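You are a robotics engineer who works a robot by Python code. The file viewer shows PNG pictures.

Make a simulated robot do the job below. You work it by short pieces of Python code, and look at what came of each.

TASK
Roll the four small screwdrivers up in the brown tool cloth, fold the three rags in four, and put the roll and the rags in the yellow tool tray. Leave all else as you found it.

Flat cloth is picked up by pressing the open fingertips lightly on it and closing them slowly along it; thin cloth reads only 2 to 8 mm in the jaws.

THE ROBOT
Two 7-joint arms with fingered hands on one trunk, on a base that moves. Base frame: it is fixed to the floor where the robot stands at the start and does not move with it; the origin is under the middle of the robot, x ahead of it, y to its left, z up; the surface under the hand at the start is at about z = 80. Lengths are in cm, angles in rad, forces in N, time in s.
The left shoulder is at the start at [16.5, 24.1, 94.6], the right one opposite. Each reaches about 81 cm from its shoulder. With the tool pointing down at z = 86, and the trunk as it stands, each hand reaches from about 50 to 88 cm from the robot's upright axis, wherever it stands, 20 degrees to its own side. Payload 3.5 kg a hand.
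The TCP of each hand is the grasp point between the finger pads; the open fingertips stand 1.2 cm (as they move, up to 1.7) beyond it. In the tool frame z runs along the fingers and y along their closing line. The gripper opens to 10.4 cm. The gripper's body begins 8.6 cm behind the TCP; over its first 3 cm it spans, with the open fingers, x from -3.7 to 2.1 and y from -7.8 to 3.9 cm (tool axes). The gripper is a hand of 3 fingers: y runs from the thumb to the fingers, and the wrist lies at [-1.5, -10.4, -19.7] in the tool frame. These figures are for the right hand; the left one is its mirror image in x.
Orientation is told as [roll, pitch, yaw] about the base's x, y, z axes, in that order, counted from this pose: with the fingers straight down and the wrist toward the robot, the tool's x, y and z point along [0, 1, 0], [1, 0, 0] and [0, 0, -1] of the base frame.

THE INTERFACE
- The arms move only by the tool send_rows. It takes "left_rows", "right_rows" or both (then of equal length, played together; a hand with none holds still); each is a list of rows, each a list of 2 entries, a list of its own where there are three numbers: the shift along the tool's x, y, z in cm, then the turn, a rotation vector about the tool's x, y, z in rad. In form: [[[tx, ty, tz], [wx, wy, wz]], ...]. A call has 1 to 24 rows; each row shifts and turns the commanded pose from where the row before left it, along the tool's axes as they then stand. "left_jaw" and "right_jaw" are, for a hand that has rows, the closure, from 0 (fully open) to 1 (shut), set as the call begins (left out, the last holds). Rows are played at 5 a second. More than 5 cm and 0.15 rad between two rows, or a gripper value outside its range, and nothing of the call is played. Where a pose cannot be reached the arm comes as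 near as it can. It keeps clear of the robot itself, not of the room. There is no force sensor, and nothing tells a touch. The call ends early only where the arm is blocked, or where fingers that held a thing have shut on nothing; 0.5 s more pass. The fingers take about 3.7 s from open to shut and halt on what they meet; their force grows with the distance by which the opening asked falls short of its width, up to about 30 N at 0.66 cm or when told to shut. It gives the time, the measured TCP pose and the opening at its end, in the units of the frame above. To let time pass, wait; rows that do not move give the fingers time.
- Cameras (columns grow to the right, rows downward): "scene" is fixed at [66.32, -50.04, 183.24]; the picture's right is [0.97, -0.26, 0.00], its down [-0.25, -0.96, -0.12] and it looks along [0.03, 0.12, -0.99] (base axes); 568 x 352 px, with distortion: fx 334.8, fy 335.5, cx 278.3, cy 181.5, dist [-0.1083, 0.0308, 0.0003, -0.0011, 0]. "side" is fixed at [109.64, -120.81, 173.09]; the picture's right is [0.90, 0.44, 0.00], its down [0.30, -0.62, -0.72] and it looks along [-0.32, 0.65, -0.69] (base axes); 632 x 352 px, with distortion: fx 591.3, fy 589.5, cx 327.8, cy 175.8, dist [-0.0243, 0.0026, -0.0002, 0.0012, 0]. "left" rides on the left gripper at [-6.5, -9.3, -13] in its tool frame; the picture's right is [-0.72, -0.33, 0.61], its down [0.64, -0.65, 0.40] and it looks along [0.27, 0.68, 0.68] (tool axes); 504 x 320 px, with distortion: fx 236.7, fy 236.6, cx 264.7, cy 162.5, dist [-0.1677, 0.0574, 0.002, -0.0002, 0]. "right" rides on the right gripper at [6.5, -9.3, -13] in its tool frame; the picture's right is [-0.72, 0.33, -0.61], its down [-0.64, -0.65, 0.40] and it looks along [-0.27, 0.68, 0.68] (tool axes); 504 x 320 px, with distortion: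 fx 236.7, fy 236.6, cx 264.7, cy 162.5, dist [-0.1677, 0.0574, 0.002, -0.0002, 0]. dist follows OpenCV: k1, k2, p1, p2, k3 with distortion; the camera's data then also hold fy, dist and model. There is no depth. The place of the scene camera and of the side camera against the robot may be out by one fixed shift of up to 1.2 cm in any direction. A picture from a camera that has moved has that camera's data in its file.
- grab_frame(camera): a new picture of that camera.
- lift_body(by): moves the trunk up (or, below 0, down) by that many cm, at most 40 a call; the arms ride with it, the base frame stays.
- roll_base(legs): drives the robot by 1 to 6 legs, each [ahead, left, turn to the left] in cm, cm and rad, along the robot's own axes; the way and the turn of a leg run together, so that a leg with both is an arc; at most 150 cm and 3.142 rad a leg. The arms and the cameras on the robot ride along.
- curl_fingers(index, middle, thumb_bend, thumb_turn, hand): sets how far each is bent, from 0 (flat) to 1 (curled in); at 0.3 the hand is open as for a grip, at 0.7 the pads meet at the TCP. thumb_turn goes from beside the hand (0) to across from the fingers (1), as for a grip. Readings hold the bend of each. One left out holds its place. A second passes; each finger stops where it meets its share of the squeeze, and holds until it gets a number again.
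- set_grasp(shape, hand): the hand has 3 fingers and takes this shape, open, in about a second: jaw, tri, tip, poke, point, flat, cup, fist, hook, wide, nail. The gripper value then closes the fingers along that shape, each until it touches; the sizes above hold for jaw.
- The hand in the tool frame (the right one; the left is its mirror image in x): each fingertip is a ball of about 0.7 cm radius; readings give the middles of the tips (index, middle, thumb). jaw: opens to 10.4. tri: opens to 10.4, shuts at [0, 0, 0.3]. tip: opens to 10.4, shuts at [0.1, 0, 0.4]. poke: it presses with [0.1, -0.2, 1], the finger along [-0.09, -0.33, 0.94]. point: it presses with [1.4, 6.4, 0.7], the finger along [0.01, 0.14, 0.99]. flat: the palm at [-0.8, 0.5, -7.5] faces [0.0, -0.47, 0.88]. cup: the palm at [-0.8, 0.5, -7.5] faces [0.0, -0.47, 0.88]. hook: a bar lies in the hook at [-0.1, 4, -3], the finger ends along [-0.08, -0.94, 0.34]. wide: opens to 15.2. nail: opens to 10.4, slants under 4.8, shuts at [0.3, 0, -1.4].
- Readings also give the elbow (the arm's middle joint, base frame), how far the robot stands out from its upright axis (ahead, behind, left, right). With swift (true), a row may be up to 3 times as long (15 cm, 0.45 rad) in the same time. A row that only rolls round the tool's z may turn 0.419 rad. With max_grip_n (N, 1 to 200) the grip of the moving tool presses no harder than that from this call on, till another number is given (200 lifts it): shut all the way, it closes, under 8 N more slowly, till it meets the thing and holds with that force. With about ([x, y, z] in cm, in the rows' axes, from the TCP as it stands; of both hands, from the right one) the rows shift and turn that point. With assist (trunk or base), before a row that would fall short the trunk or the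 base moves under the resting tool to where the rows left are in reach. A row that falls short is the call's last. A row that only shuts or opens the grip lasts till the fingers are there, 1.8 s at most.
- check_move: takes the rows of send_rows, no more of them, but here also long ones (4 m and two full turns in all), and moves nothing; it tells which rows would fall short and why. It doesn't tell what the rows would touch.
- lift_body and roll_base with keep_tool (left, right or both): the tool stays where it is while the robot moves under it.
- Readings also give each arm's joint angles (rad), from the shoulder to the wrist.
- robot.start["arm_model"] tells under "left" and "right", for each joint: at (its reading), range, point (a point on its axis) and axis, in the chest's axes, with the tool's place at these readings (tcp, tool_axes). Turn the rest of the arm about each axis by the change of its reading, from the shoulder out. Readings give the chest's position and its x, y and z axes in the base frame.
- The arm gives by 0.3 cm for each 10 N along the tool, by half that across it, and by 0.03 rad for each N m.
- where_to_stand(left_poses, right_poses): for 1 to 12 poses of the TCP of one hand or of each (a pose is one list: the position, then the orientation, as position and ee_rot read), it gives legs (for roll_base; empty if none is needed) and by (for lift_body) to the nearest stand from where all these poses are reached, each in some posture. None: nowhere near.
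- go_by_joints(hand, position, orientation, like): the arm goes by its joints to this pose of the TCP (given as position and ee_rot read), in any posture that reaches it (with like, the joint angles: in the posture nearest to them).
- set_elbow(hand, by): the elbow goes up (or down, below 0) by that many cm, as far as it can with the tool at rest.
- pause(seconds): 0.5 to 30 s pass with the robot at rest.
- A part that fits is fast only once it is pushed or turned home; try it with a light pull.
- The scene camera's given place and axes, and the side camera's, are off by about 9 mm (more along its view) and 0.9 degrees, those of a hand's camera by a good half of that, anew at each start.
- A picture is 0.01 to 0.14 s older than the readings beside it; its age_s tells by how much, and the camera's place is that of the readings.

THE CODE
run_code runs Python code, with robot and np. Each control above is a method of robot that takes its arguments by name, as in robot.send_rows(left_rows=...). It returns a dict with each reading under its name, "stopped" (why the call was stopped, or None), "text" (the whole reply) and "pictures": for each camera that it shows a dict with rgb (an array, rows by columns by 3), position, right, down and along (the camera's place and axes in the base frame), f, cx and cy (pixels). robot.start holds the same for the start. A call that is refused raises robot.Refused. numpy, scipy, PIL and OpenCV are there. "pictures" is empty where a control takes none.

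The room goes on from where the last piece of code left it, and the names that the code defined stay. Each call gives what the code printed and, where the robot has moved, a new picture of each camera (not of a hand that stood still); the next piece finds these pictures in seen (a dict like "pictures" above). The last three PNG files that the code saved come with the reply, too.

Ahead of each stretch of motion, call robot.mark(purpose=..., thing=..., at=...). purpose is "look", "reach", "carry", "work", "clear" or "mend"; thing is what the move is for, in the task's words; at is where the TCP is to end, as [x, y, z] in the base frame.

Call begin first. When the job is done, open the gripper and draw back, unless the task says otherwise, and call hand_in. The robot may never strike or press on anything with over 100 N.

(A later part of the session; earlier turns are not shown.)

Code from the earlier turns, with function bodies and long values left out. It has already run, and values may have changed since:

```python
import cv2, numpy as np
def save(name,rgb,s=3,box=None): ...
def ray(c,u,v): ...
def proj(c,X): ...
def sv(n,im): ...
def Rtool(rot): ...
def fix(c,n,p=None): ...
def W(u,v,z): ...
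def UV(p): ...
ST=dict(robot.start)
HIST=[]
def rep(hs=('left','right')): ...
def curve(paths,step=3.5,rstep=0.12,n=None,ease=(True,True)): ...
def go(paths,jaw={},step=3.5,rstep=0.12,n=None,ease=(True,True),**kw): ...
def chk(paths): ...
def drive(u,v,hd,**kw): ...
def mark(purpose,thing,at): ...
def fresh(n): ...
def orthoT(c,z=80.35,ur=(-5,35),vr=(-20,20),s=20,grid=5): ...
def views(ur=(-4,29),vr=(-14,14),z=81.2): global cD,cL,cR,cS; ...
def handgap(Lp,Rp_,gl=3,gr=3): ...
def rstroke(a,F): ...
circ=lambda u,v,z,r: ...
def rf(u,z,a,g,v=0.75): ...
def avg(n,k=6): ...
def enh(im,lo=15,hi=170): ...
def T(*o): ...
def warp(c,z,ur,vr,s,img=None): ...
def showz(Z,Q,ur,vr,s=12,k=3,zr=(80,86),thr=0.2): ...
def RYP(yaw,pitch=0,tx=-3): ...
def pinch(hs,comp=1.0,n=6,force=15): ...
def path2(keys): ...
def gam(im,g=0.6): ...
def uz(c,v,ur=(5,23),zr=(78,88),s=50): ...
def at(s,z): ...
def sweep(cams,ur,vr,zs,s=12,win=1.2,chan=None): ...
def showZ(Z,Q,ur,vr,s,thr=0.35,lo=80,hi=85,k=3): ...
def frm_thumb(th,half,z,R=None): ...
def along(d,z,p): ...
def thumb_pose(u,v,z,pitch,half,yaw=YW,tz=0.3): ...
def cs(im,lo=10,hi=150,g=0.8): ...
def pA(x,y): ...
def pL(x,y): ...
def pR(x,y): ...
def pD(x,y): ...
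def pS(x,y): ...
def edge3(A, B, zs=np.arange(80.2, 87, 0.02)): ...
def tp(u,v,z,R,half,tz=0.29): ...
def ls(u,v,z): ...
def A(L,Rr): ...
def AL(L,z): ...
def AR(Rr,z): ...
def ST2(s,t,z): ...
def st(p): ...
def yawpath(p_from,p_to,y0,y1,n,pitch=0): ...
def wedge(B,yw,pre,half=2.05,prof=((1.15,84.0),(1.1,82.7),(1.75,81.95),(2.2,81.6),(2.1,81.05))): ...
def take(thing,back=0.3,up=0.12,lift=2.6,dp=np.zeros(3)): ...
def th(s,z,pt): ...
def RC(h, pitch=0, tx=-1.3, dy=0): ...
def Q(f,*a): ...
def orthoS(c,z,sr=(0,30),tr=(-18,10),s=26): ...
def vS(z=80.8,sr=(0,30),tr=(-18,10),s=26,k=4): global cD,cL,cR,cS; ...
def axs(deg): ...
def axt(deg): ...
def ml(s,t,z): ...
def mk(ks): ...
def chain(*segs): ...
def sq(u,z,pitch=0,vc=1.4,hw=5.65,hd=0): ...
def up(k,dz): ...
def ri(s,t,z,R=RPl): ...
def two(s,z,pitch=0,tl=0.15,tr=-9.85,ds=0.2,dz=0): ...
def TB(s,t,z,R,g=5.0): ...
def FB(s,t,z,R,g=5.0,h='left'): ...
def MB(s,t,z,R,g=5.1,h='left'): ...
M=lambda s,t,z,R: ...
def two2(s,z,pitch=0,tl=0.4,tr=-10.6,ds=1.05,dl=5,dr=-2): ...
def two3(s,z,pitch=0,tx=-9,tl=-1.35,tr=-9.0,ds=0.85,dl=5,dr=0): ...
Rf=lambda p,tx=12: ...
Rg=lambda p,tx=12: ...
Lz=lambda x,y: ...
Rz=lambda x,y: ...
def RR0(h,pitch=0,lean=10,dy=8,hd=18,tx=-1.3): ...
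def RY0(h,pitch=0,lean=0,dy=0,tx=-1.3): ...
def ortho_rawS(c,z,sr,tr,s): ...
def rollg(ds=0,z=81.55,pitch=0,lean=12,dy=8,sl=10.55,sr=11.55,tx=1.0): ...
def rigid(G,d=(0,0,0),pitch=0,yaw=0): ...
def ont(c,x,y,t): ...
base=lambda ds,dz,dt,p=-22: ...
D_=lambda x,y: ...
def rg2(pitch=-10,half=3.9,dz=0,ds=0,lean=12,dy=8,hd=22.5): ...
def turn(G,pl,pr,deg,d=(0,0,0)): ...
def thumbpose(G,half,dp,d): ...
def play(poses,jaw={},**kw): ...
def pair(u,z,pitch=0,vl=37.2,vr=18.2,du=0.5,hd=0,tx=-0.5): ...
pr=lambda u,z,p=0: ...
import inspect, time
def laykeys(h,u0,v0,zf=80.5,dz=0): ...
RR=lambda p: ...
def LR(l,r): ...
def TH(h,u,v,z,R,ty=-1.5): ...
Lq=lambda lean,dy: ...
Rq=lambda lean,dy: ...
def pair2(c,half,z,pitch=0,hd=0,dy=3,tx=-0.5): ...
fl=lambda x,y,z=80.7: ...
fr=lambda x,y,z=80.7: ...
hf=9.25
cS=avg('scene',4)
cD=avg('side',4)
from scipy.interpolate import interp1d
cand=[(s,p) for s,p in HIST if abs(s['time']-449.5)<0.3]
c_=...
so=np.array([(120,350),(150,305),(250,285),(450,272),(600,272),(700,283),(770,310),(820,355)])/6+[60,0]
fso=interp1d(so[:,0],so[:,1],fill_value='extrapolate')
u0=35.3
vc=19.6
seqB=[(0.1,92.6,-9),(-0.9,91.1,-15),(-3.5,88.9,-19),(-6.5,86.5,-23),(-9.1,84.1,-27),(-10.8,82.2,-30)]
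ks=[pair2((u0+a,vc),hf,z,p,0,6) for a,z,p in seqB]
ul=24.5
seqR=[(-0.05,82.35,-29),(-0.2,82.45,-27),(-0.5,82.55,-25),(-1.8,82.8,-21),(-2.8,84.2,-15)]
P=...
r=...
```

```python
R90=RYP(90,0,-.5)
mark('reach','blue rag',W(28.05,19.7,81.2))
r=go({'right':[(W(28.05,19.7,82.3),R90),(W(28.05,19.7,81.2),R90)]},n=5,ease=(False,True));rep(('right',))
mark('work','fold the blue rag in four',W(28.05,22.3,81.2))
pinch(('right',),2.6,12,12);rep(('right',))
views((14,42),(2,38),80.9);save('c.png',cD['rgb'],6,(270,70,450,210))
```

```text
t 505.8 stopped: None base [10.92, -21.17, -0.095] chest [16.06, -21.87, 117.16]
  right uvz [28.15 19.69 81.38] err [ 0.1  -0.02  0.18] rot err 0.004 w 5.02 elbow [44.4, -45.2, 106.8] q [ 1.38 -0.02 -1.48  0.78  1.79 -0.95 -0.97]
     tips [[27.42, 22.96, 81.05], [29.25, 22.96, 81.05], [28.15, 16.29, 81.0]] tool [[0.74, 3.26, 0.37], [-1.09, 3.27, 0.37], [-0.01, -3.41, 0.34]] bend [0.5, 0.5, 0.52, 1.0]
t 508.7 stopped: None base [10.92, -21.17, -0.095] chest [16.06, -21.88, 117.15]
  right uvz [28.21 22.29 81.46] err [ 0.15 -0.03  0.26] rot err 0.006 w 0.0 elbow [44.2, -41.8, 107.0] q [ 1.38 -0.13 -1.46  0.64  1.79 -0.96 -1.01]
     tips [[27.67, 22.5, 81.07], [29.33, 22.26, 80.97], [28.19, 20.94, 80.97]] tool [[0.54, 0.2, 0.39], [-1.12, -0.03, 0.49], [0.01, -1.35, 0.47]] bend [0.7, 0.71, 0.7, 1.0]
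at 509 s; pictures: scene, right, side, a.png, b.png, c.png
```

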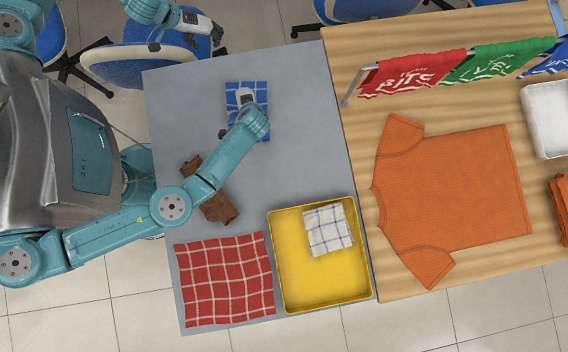

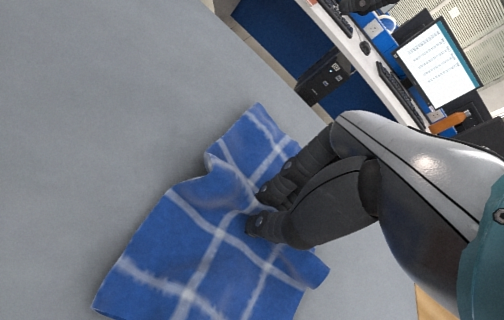

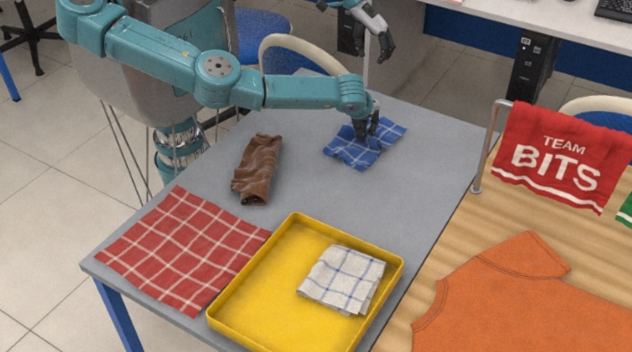

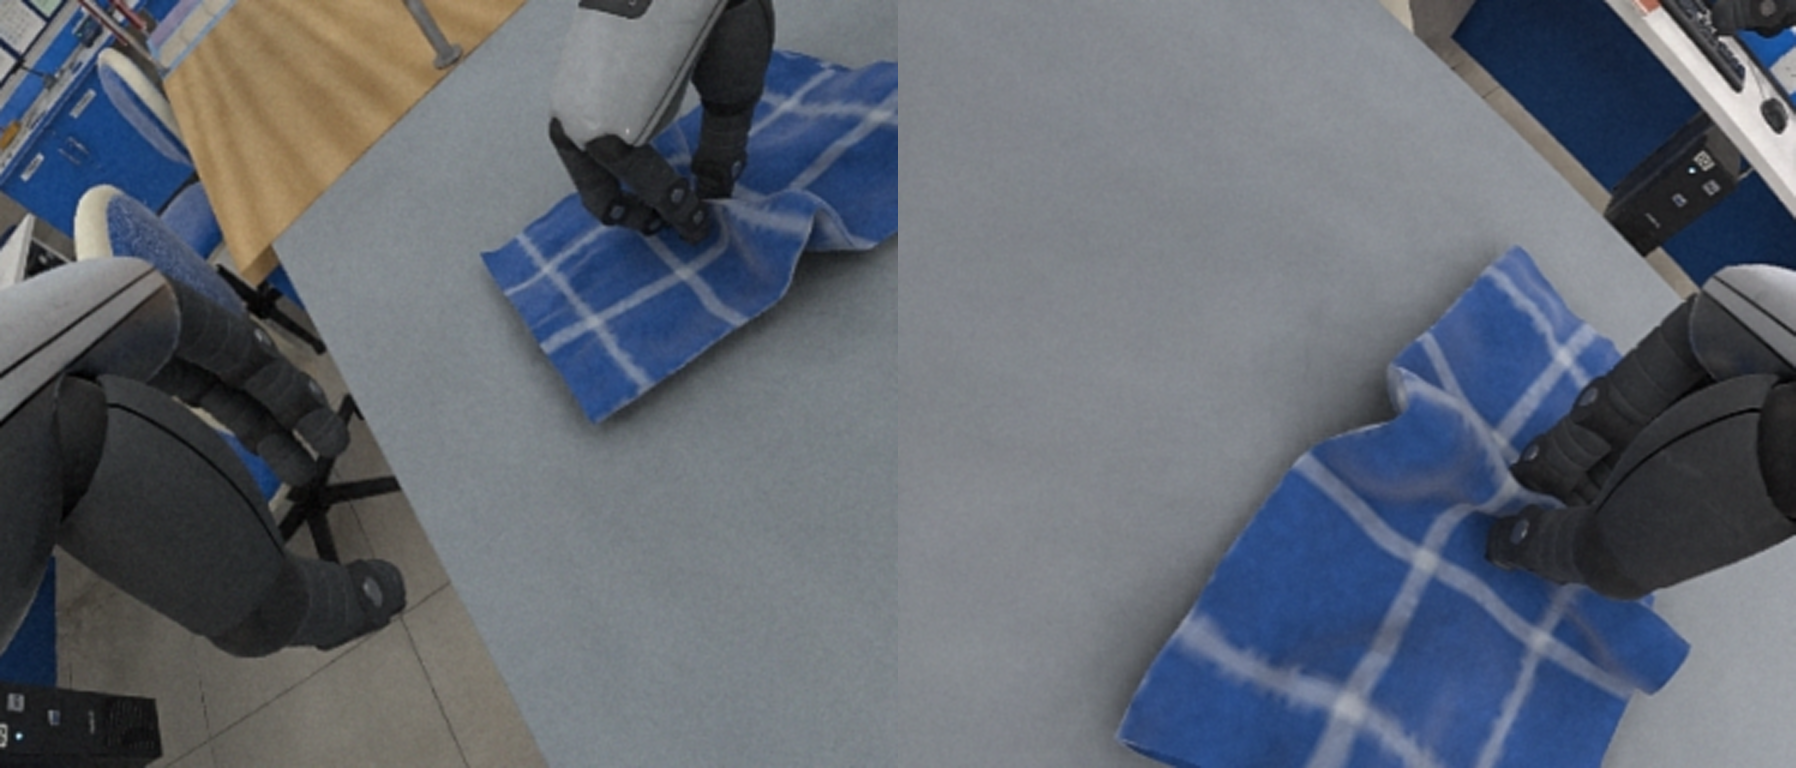

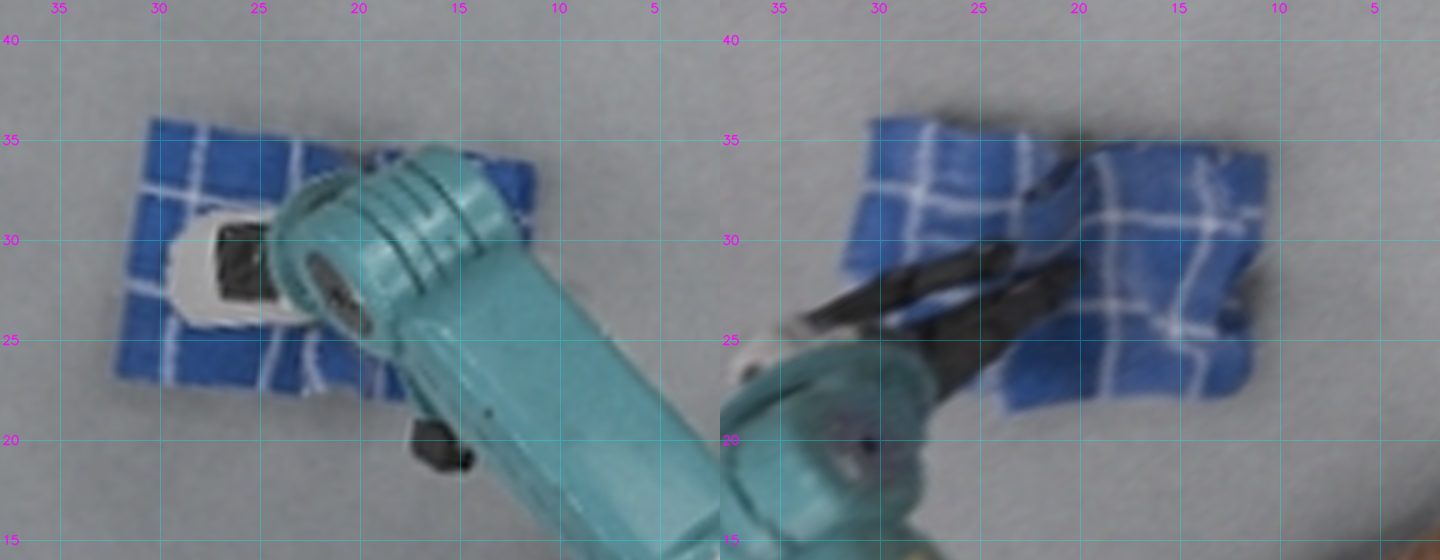

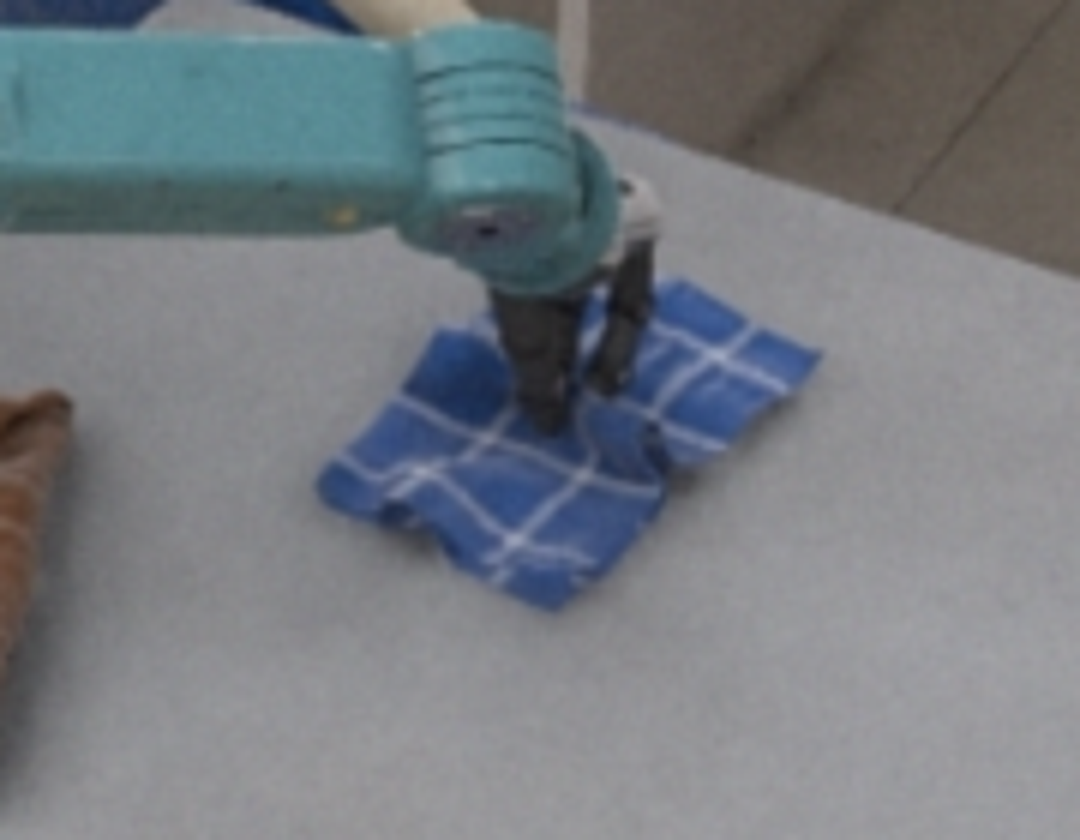

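```python
mark('work','fold the blue rag in four',W(28.05,21.6,93))
r=go({'right':[(W(28.05,22.1,86),R90),(W(28.05,21.6,93),R90)]},step=1.6,ease=(True,False));rep(('right',))
views((14,42),(2,38),80.9);save('c.png',cD['rgb'],6,(270,70,450,210))
```

```text
t 510.9 stopped: None base [10.92, -21.17, -0.095] chest [16.11, -21.87, 117.1]
  right uvz [28.17 21.59 93.11] err [ 0.12 -0.02  0.11] rot err 0.006 w 0.0 elbow [45.9, -45.9, 112.9] q [ 1.59  0.   -1.45  0.93  1.82 -1.07 -0.76]
     tips [[27.63, 21.8, 92.72], [29.23, 21.66, 92.57], [28.15, 20.25, 92.62]] tool [[0.54, 0.2, 0.39], [-1.06, 0.07, 0.54], [0.01, -1.35, 0.47]] bend [0.7, 0.71, 0.7, 1.0]
at 511 s; pictures: scene, right, side, a.png, b.png, c.png
```

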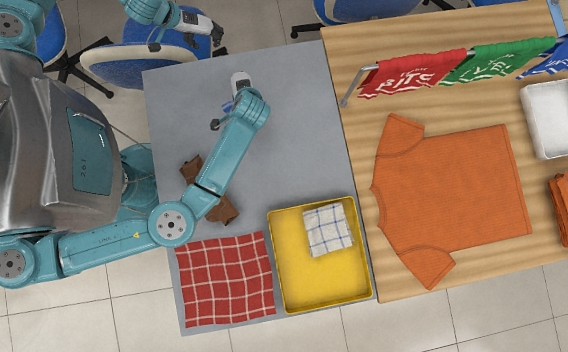

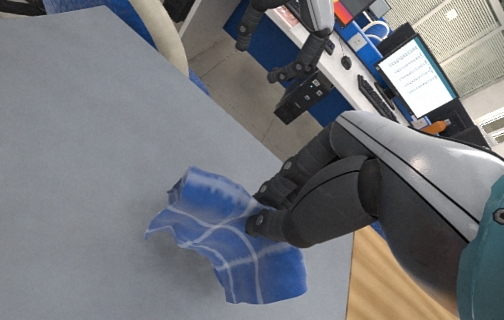

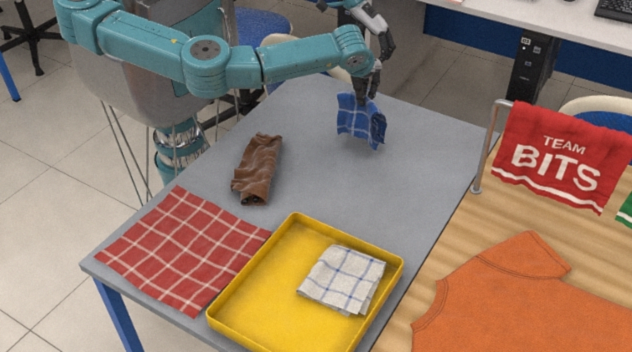

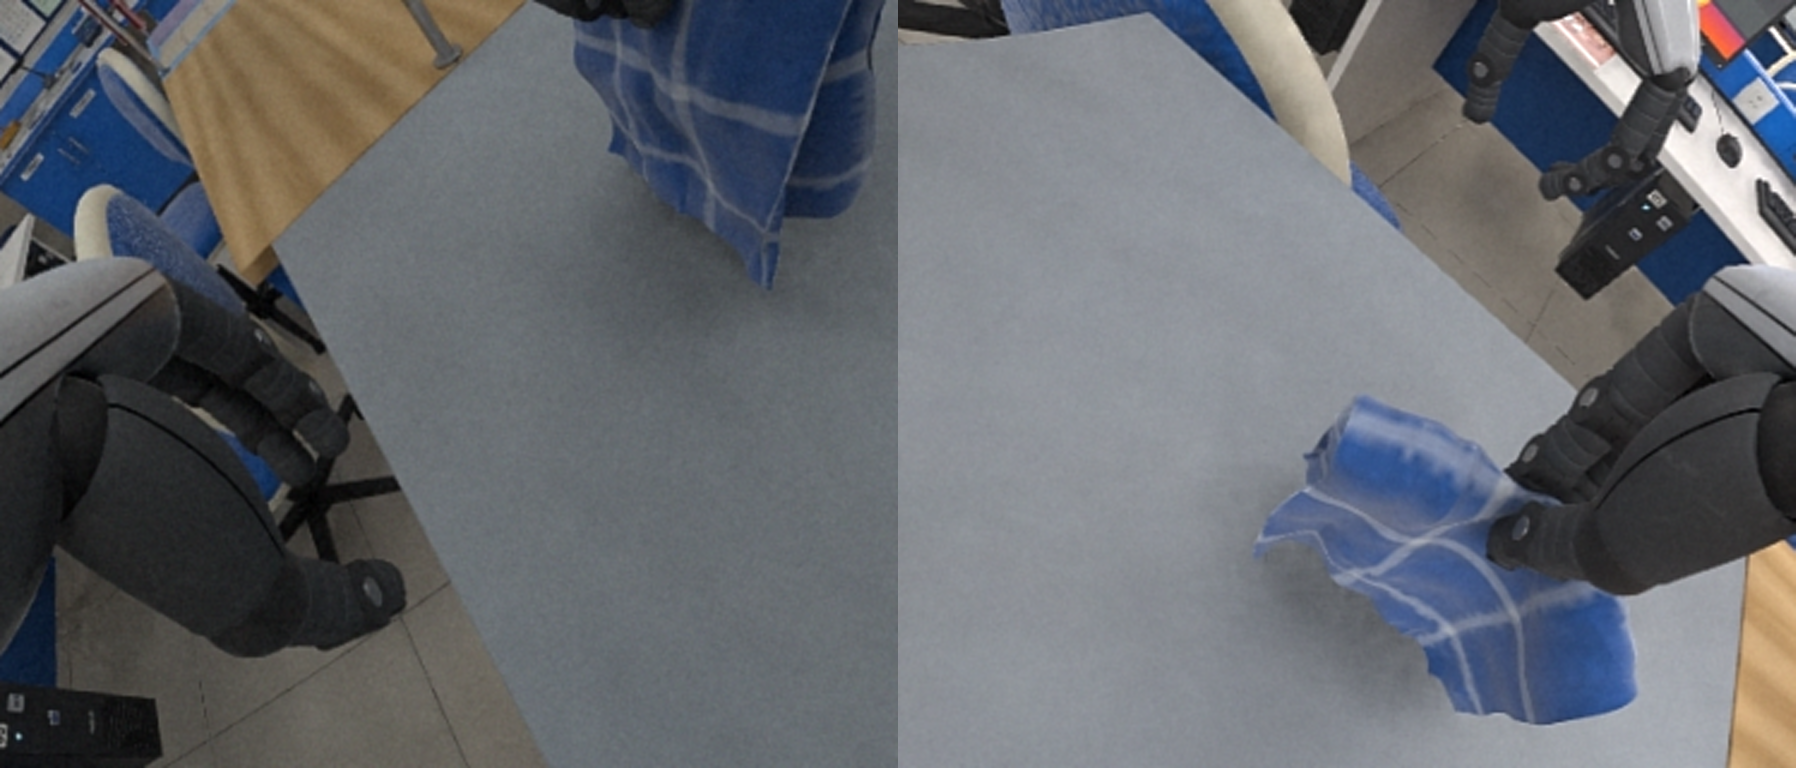

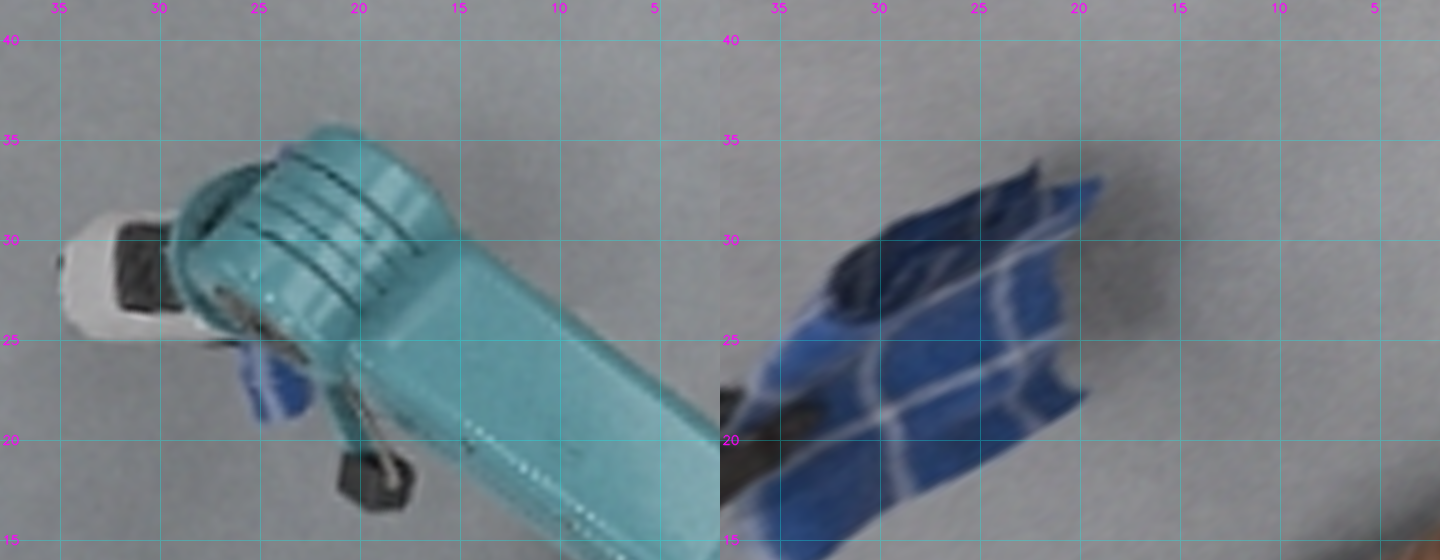

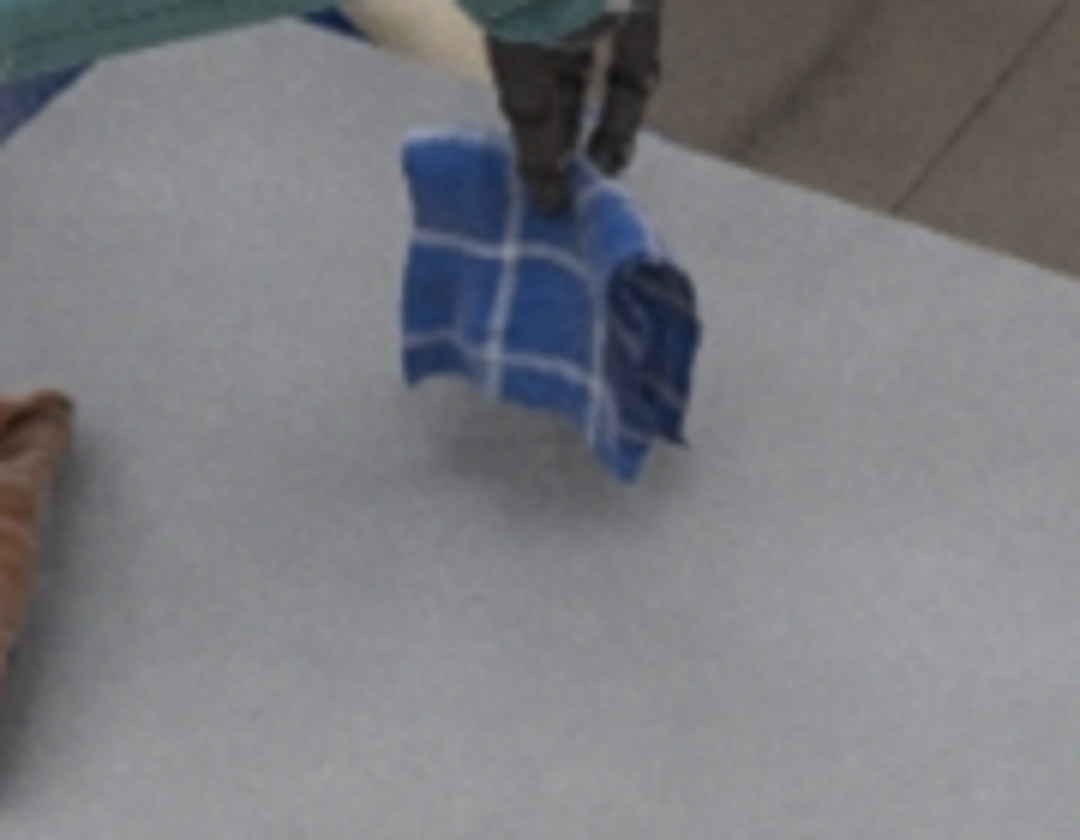

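```python
mark('carry','folded blue rag to the yellow tray',W(55.5,-32.8,98))
P=curve({'right':[(W(30.5,17,96.8),RYP(70,-4,-.5)),(W(42,2,98.2),RYP(28,-18,-.5)),(W(55.5,-8.8,98),RR(-34))]},step=3.4,rstep=0.11)
print(len(P['right']))
r=chk(P)
if 'every row' in r['text']:
    r=play(P);rep(('right',))
    r=drive(-27,-12,0);rep()
    time.sleep(2)
    cS=avg('scene',4);cD=avg('side',4);cR=fresh('right')
    save('a.png',cD['rgb'],6,(280,220,440,352));save('b.png',cS['rgb'],10,(320,225,420,315));save('c.png',cR['rgb'],4,(80,130,360,320))
```

```text
18
every row is in reach
right fingertips at the last pose, as now bent (base frame): [[91.3, -48.8, 97.8], [91.1, -50.5, 97.7], [90.0, -49.3, 97.0]]
t 515.4 stopped: None base [10.92, -21.17, -0.095] chest [16.1, -21.88, 117.11]
  right uvz [55.66 -8.81 98.03] err [ 0.16 -0.03  0.03] rot err 0.006 w 0.0 elbow [44.1, -55.7, 112.0] q [ 1.56  0.33 -1.52  0.76  0.38 -0.47  1.18]
     tips [[56.01, -8.22, 97.69], [55.81, -9.92, 97.76], [54.86, -8.97, 96.91]] tool [[0.59, 0.1, 0.48], [-1.11, -0.03, 0.31], [-0.15, -1.3, 0.47]] bend [0.7, 0.71, 0.7, 1.0]
t 517.5 stopped: None base [7.84, -45.23, -0.09] chest [13.51, -45.56, 117.11]
  left uvz [19.59 16.19 91.99] err [0. 0. 0.] rot err 0.000 w 4.0 elbow [31.2, 4.7, 111.2] q [ 1.17  1.24 -1.14  2.28  0.79 -1.26  1.09]
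     tips [[22.29, 15.64, 91.68], [22.31, 17.36, 91.65], [16.89, 16.1, 91.68]] tool [[-0.56, 2.69, 0.37], [1.16, 2.71, 0.39], [-0.08, -2.71, 0.25]] bend [0.55, 0.55, 0.54, 1.0]
  right uvz [ 55.19 -32.5   98.08] err [0. 0. 0.] rot err 0.000 w 0.0 elbow [41.6, -79.4, 112.0] q [ 1.56  0.33 -1.52  0.78  0.37 -0.48  1.19]
     tips [[55.55, -31.91, 97.74], [55.34, -33.61, 97.81], [54.39, -32.65, 96.96]] tool [[0.59, 0.1, 0.48], [-1.11, -0.03, 0.31], [-0.15, -1.3, 0.47]] bend [0.7, 0.71, 0.7, 1.0]
at 518 s; pictures: scene, right, left, side, a.png, b.png, c.png
```

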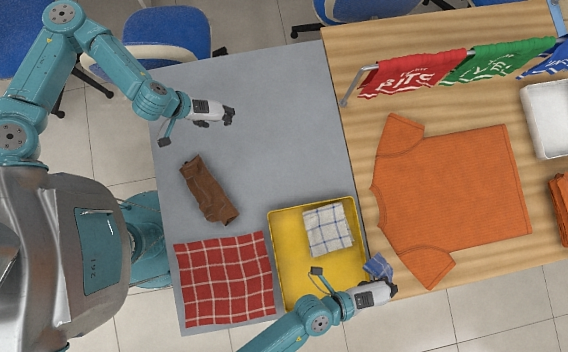

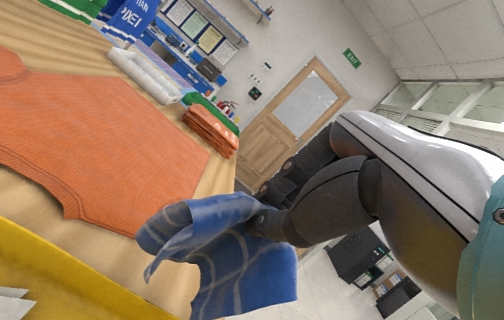

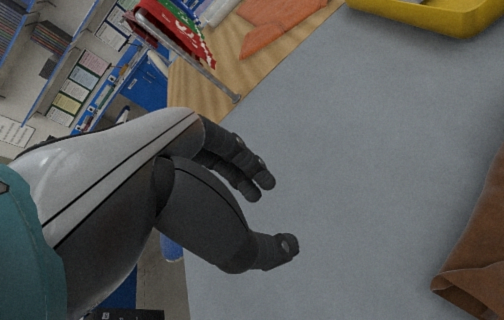

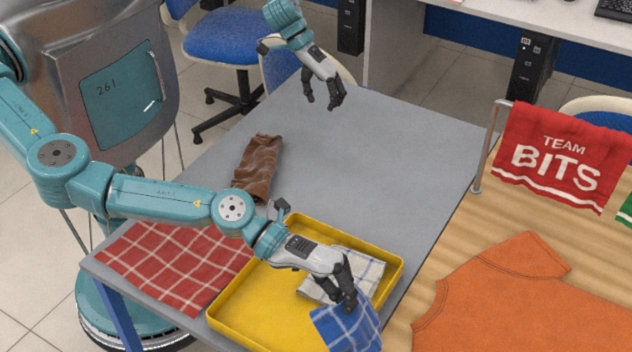

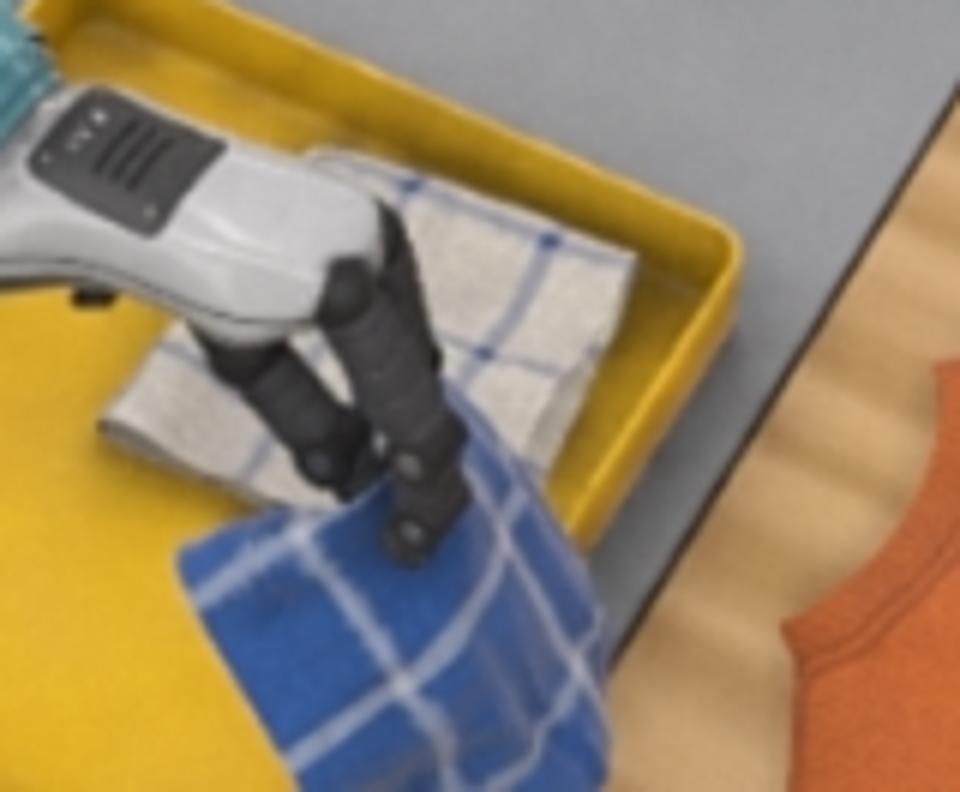

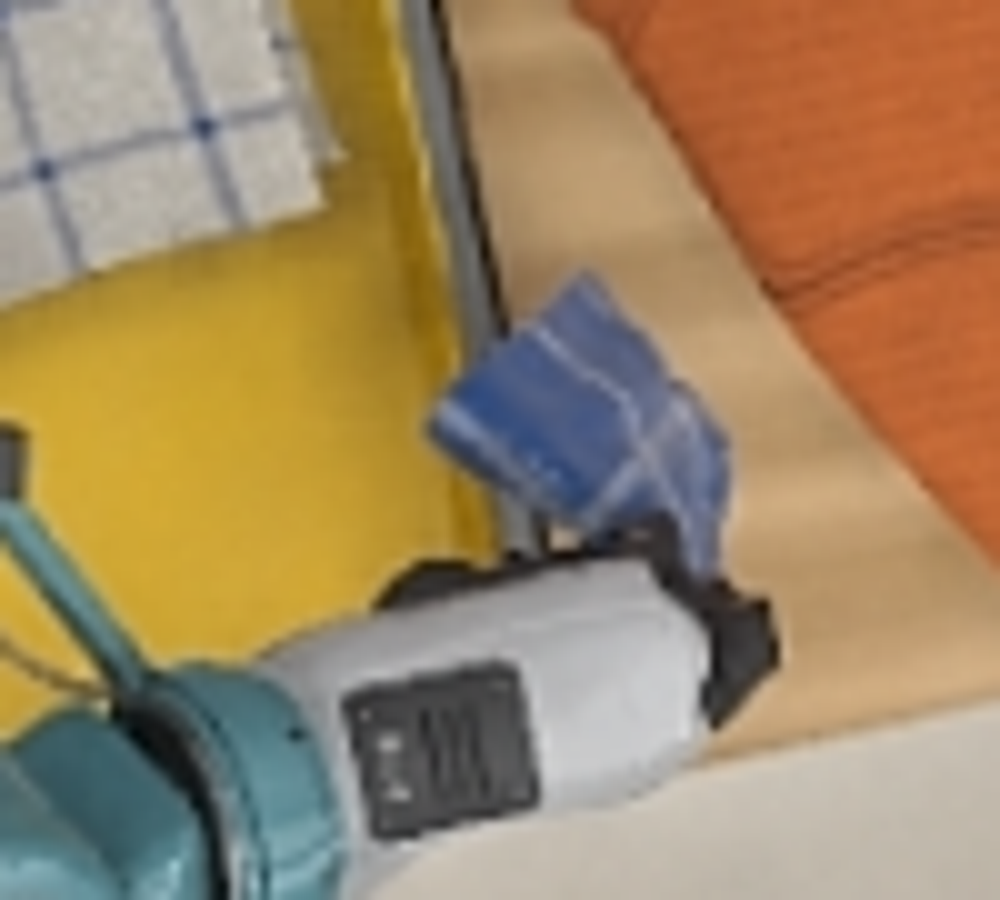

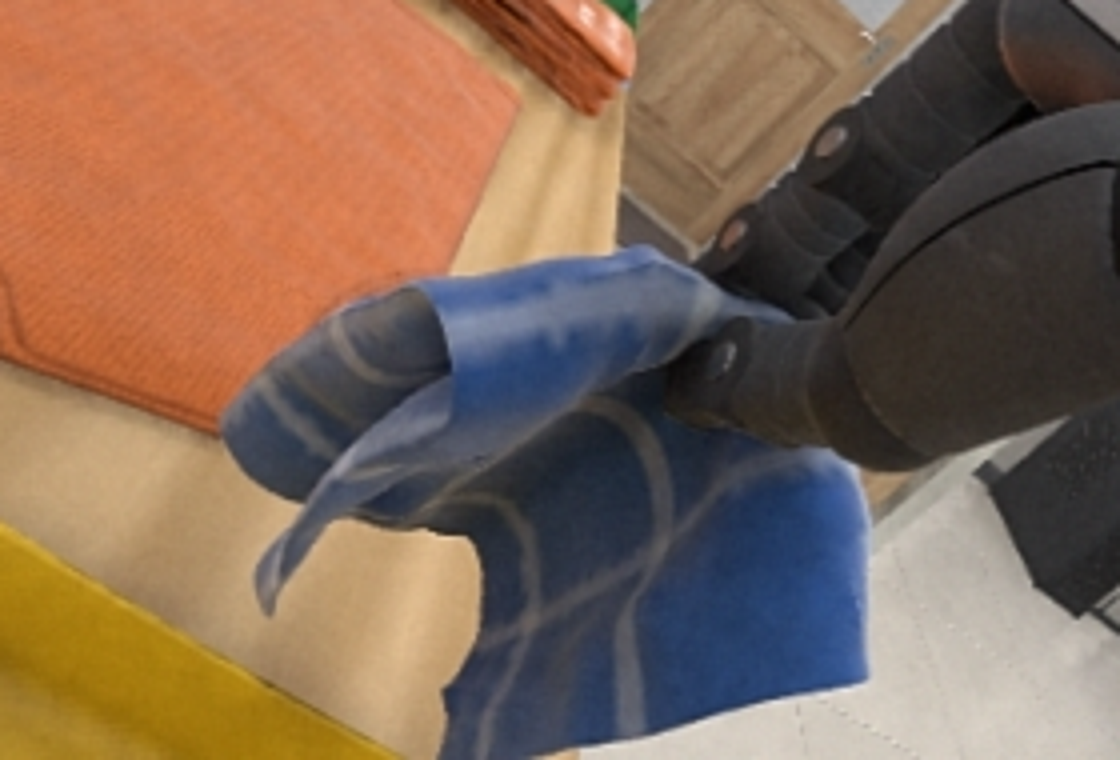

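```python
mark('carry','folded blue rag into the yellow tray',W(42,-32.5,82.95))
seq=[(55.2,-32.5,95.4,-34),(53.2,-32.5,92.9,-34),(50,-32.5,90.2,-34),(46.7,-32.5,87.5,-34),(43.9,-32.5,84.9,-34),(42.0,-32.5,82.95,-34)]
P=curve({'right':[(W(u,v,z),RR(p)) for u,v,z,p in seq]},step=1.5,rstep=0.06)
r=chk(P)
if 'every row' in r['text']:
    r=play(P);rep(('right',))
    cS=avg('scene',4);cD=avg('side',4);cR=fresh('right')
    save('a.png',cD['rgb'],6,(240,210,420,352));sv('b.png',orthoT(cS,81,(26,58),(-44,-6),s=25));save('c.png',cR['rgb'],3,(0,0,400,320))
```

```text
every row is in reach
right fingertips at the last pose, as now bent (base frame): [[75.5, -71.1, 82.7], [75.3, -72.7, 82.6], [74.3, -71.7, 81.9]]
t 522.0 stopped: None base [7.84, -45.28, -0.09] chest [13.52, -45.57, 117.04]
  right uvz [ 41.99 -32.47  83.01] err [-0.01  0.03  0.06] rot err 0.003 w 0.0 elbow [33.6, -86.7, 102.0] q [ 1.11  0.61 -1.4   1.4  -0.28 -0.77  1.63]
     tips [[42.34, -31.88, 82.67], [42.14, -33.58, 82.74], [41.18, -32.62, 81.89]] tool [[0.59, 0.1, 0.48], [-1.11, -0.03, 0.31], [-0.15, -1.3, 0.47]] bend [0.7, 0.71, 0.7, 1.0]
at 522 s; pictures: scene, right, side, a.png, b.png, c.png
```

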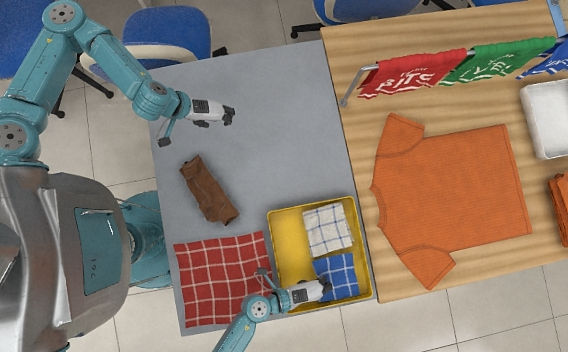

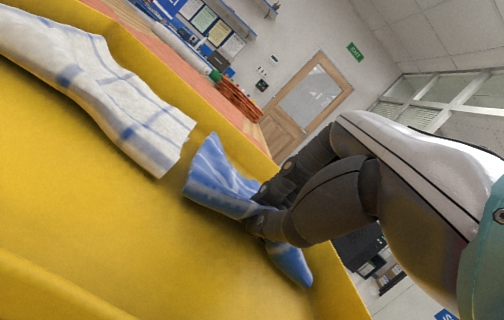

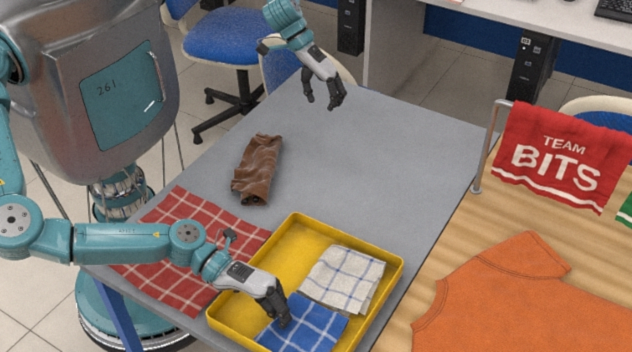

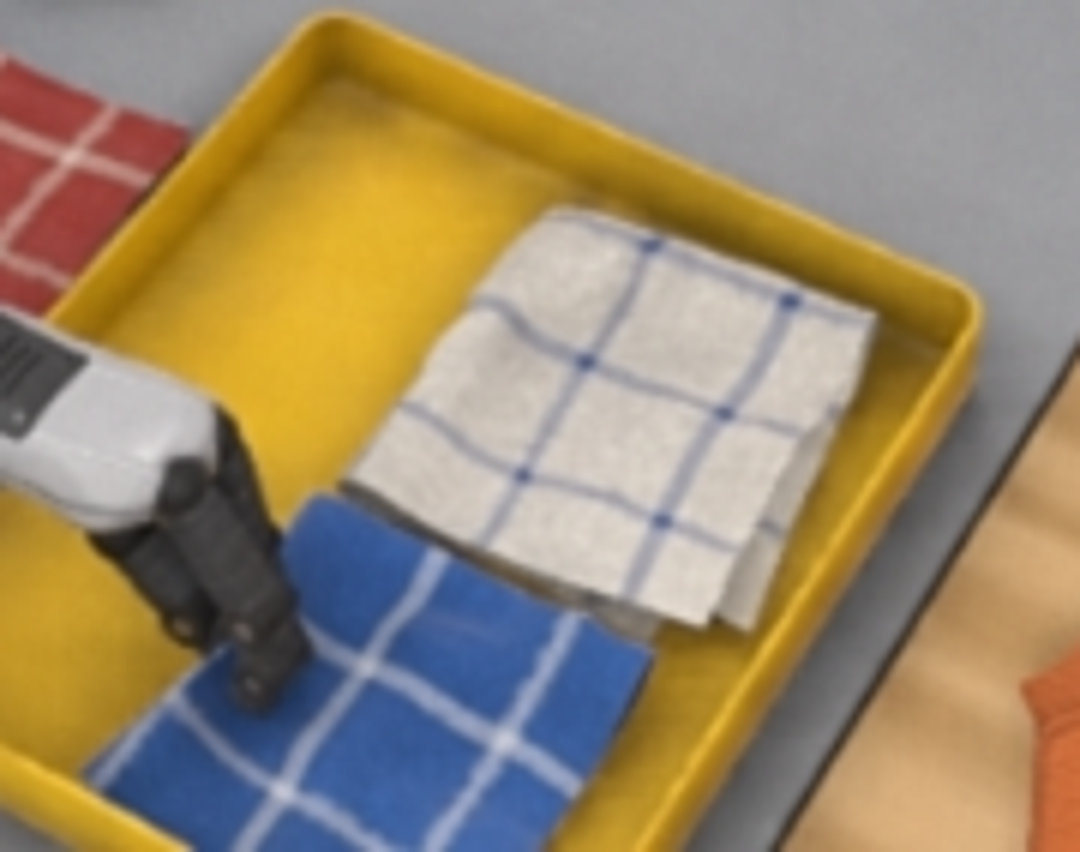

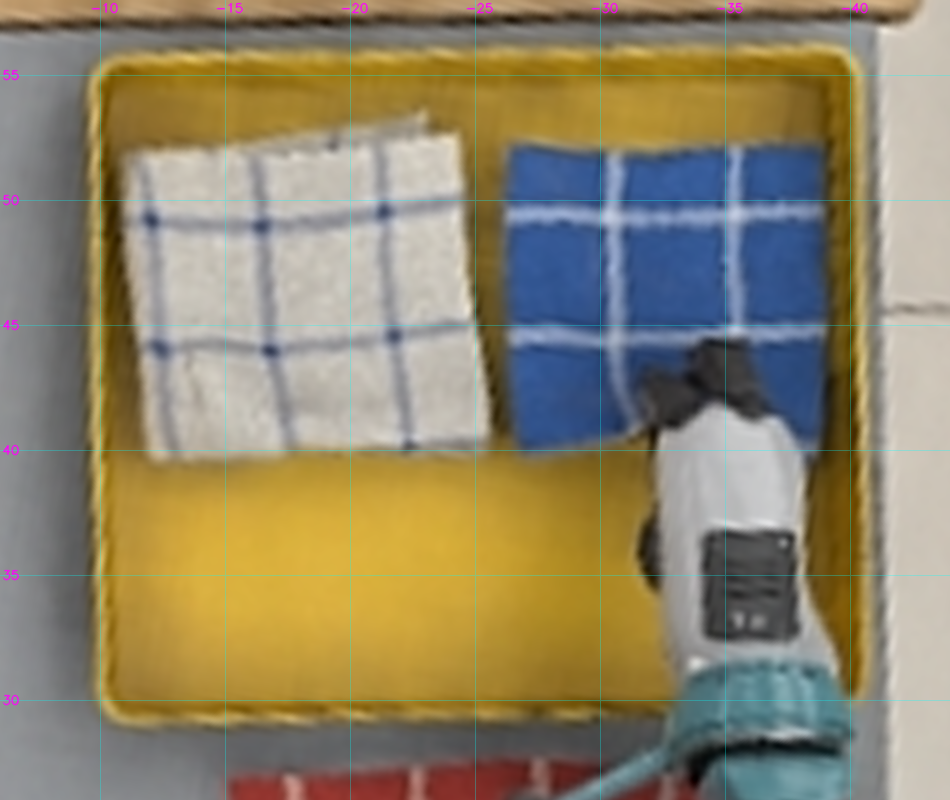

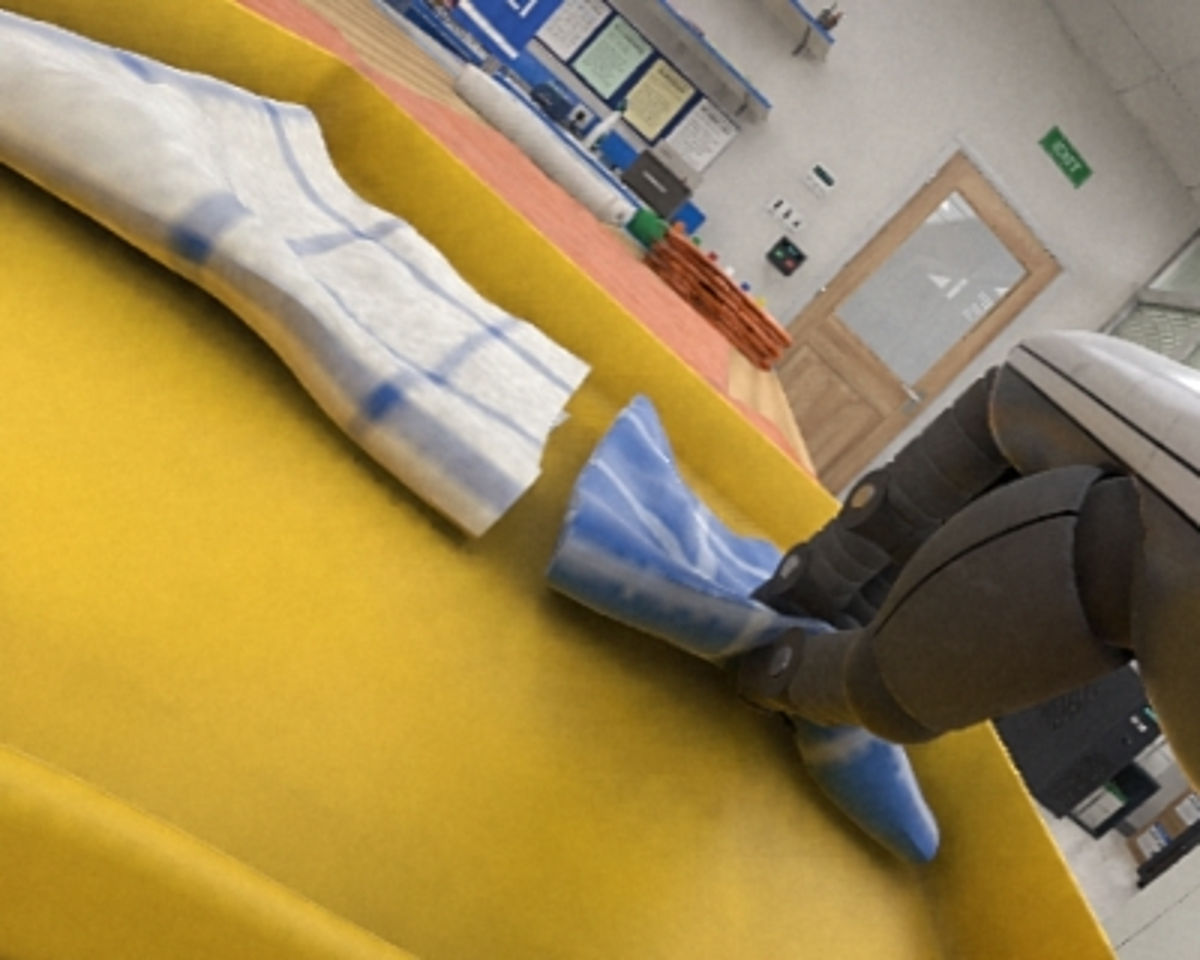

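```python
mark('clear','blue rag',W(39.2,-32.5,84.8))
u0=42.0
seq=[(-0.05,83.05,-33),(-0.2,83.15,-31),(-0.5,83.25,-28),(-1.8,83.45,-23),(-2.8,84.8,-16)]
r=play({'right':[(W(u0+a,-32.5,z),RR(p)) for a,z,p in seq]},{'right':0.62})
bu,bv=UV(np.r_[ST['robot x, y, heading'][:2],0])[:2];tb=(-37.5,-23)
du,dv=tb[0]-bu,tb[1]-bv;print(bu,bv,du,dv)
kpre=pair2((13.2-du,-27.3-dv),9.4,88,0,0,5)
mark('reach','red rag',W(13.2,-36.7,88))
P=curve({'right':[(W(38.6,-32.3,88),RR(-9)),(W(31,-29,89.5),RY0('right',-3,0,3,-.5)),kpre['right']],'left':[(W(20,13,91.7),RY0('left',0,0,1,-.5)),(W(21.5,2,90.3),RY0('left',0,0,3,-.5)),kpre['left']]},step=3.3,rstep=0.12,ease=(False,True))
print(len(P['left']),[handgap(a,b,3.4,3.4)[0] for a,b in zip(P['left'],P['right'])])
r=chk(P)
if 'every row' in r['text']:
    r=play(P,{'right':0.5,'left':0.5})
    r=drive(tb[0],tb[1],0);rep()
    views((-4,58),(-44,-6),80.6)
```

```text
-27.466442194262385 -12.320058976694991 -10.033557805737615 -10.679941023305009
9 [32.0, 28.1, 23.5, 18.6, 14.0, 9.4, 5.6, 3.3, 2.3]
every row is in reach
left fingertips at the last pose, as now bent (base frame): [[61.3, -45.8, 87.6], [61.6, -44.2, 87.6], [56.0, -44.3, 87.7]]
right fingertips at the last pose, as now bent (base frame): [[59.8, -62.9, 87.6], [59.7, -64.6, 87.6], [54.3, -63.4, 87.7]]
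t 527.5 stopped: None base [-2.81, -54.37, -0.091] chest [2.54, -55.01, 117.1]
  left uvz [ 13.15 -17.73  87.95] err [0. 0. 0.] rot err 0.000 w 5.02 elbow [33.1, -23.7, 103.9] q [ 1.24  0.43 -1.32  1.93  0.53 -1.57  1.27]
     tips [[16.36, -18.63, 87.57], [16.49, -16.91, 87.57], [9.81, -17.43, 87.61]] tool [[-0.62, 3.27, 0.39], [1.1, 3.25, 0.4], [0.01, -3.36, 0.32]] bend [0.51, 0.5, 0.5, 1.0]
  right uvz [ 13.12 -36.52  88.  ] err [0. 0. 0.] rot err 0.000 w 5.05 elbow [23.4, -99.7, 109.8] q [ 1.43  0.75 -1.54  2.06  0.66 -1.33  1.33]
     tips [[16.34, -35.61, 87.68], [16.48, -37.34, 87.74], [9.68, -36.79, 87.67]] tool [[0.65, 3.28, 0.35], [-1.09, 3.28, 0.29], [0.01, -3.46, 0.3]] bend [0.5, 0.5, 0.51, 1.0]
at 528 s; pictures: scene, right, left, side, a.png, b.png
```

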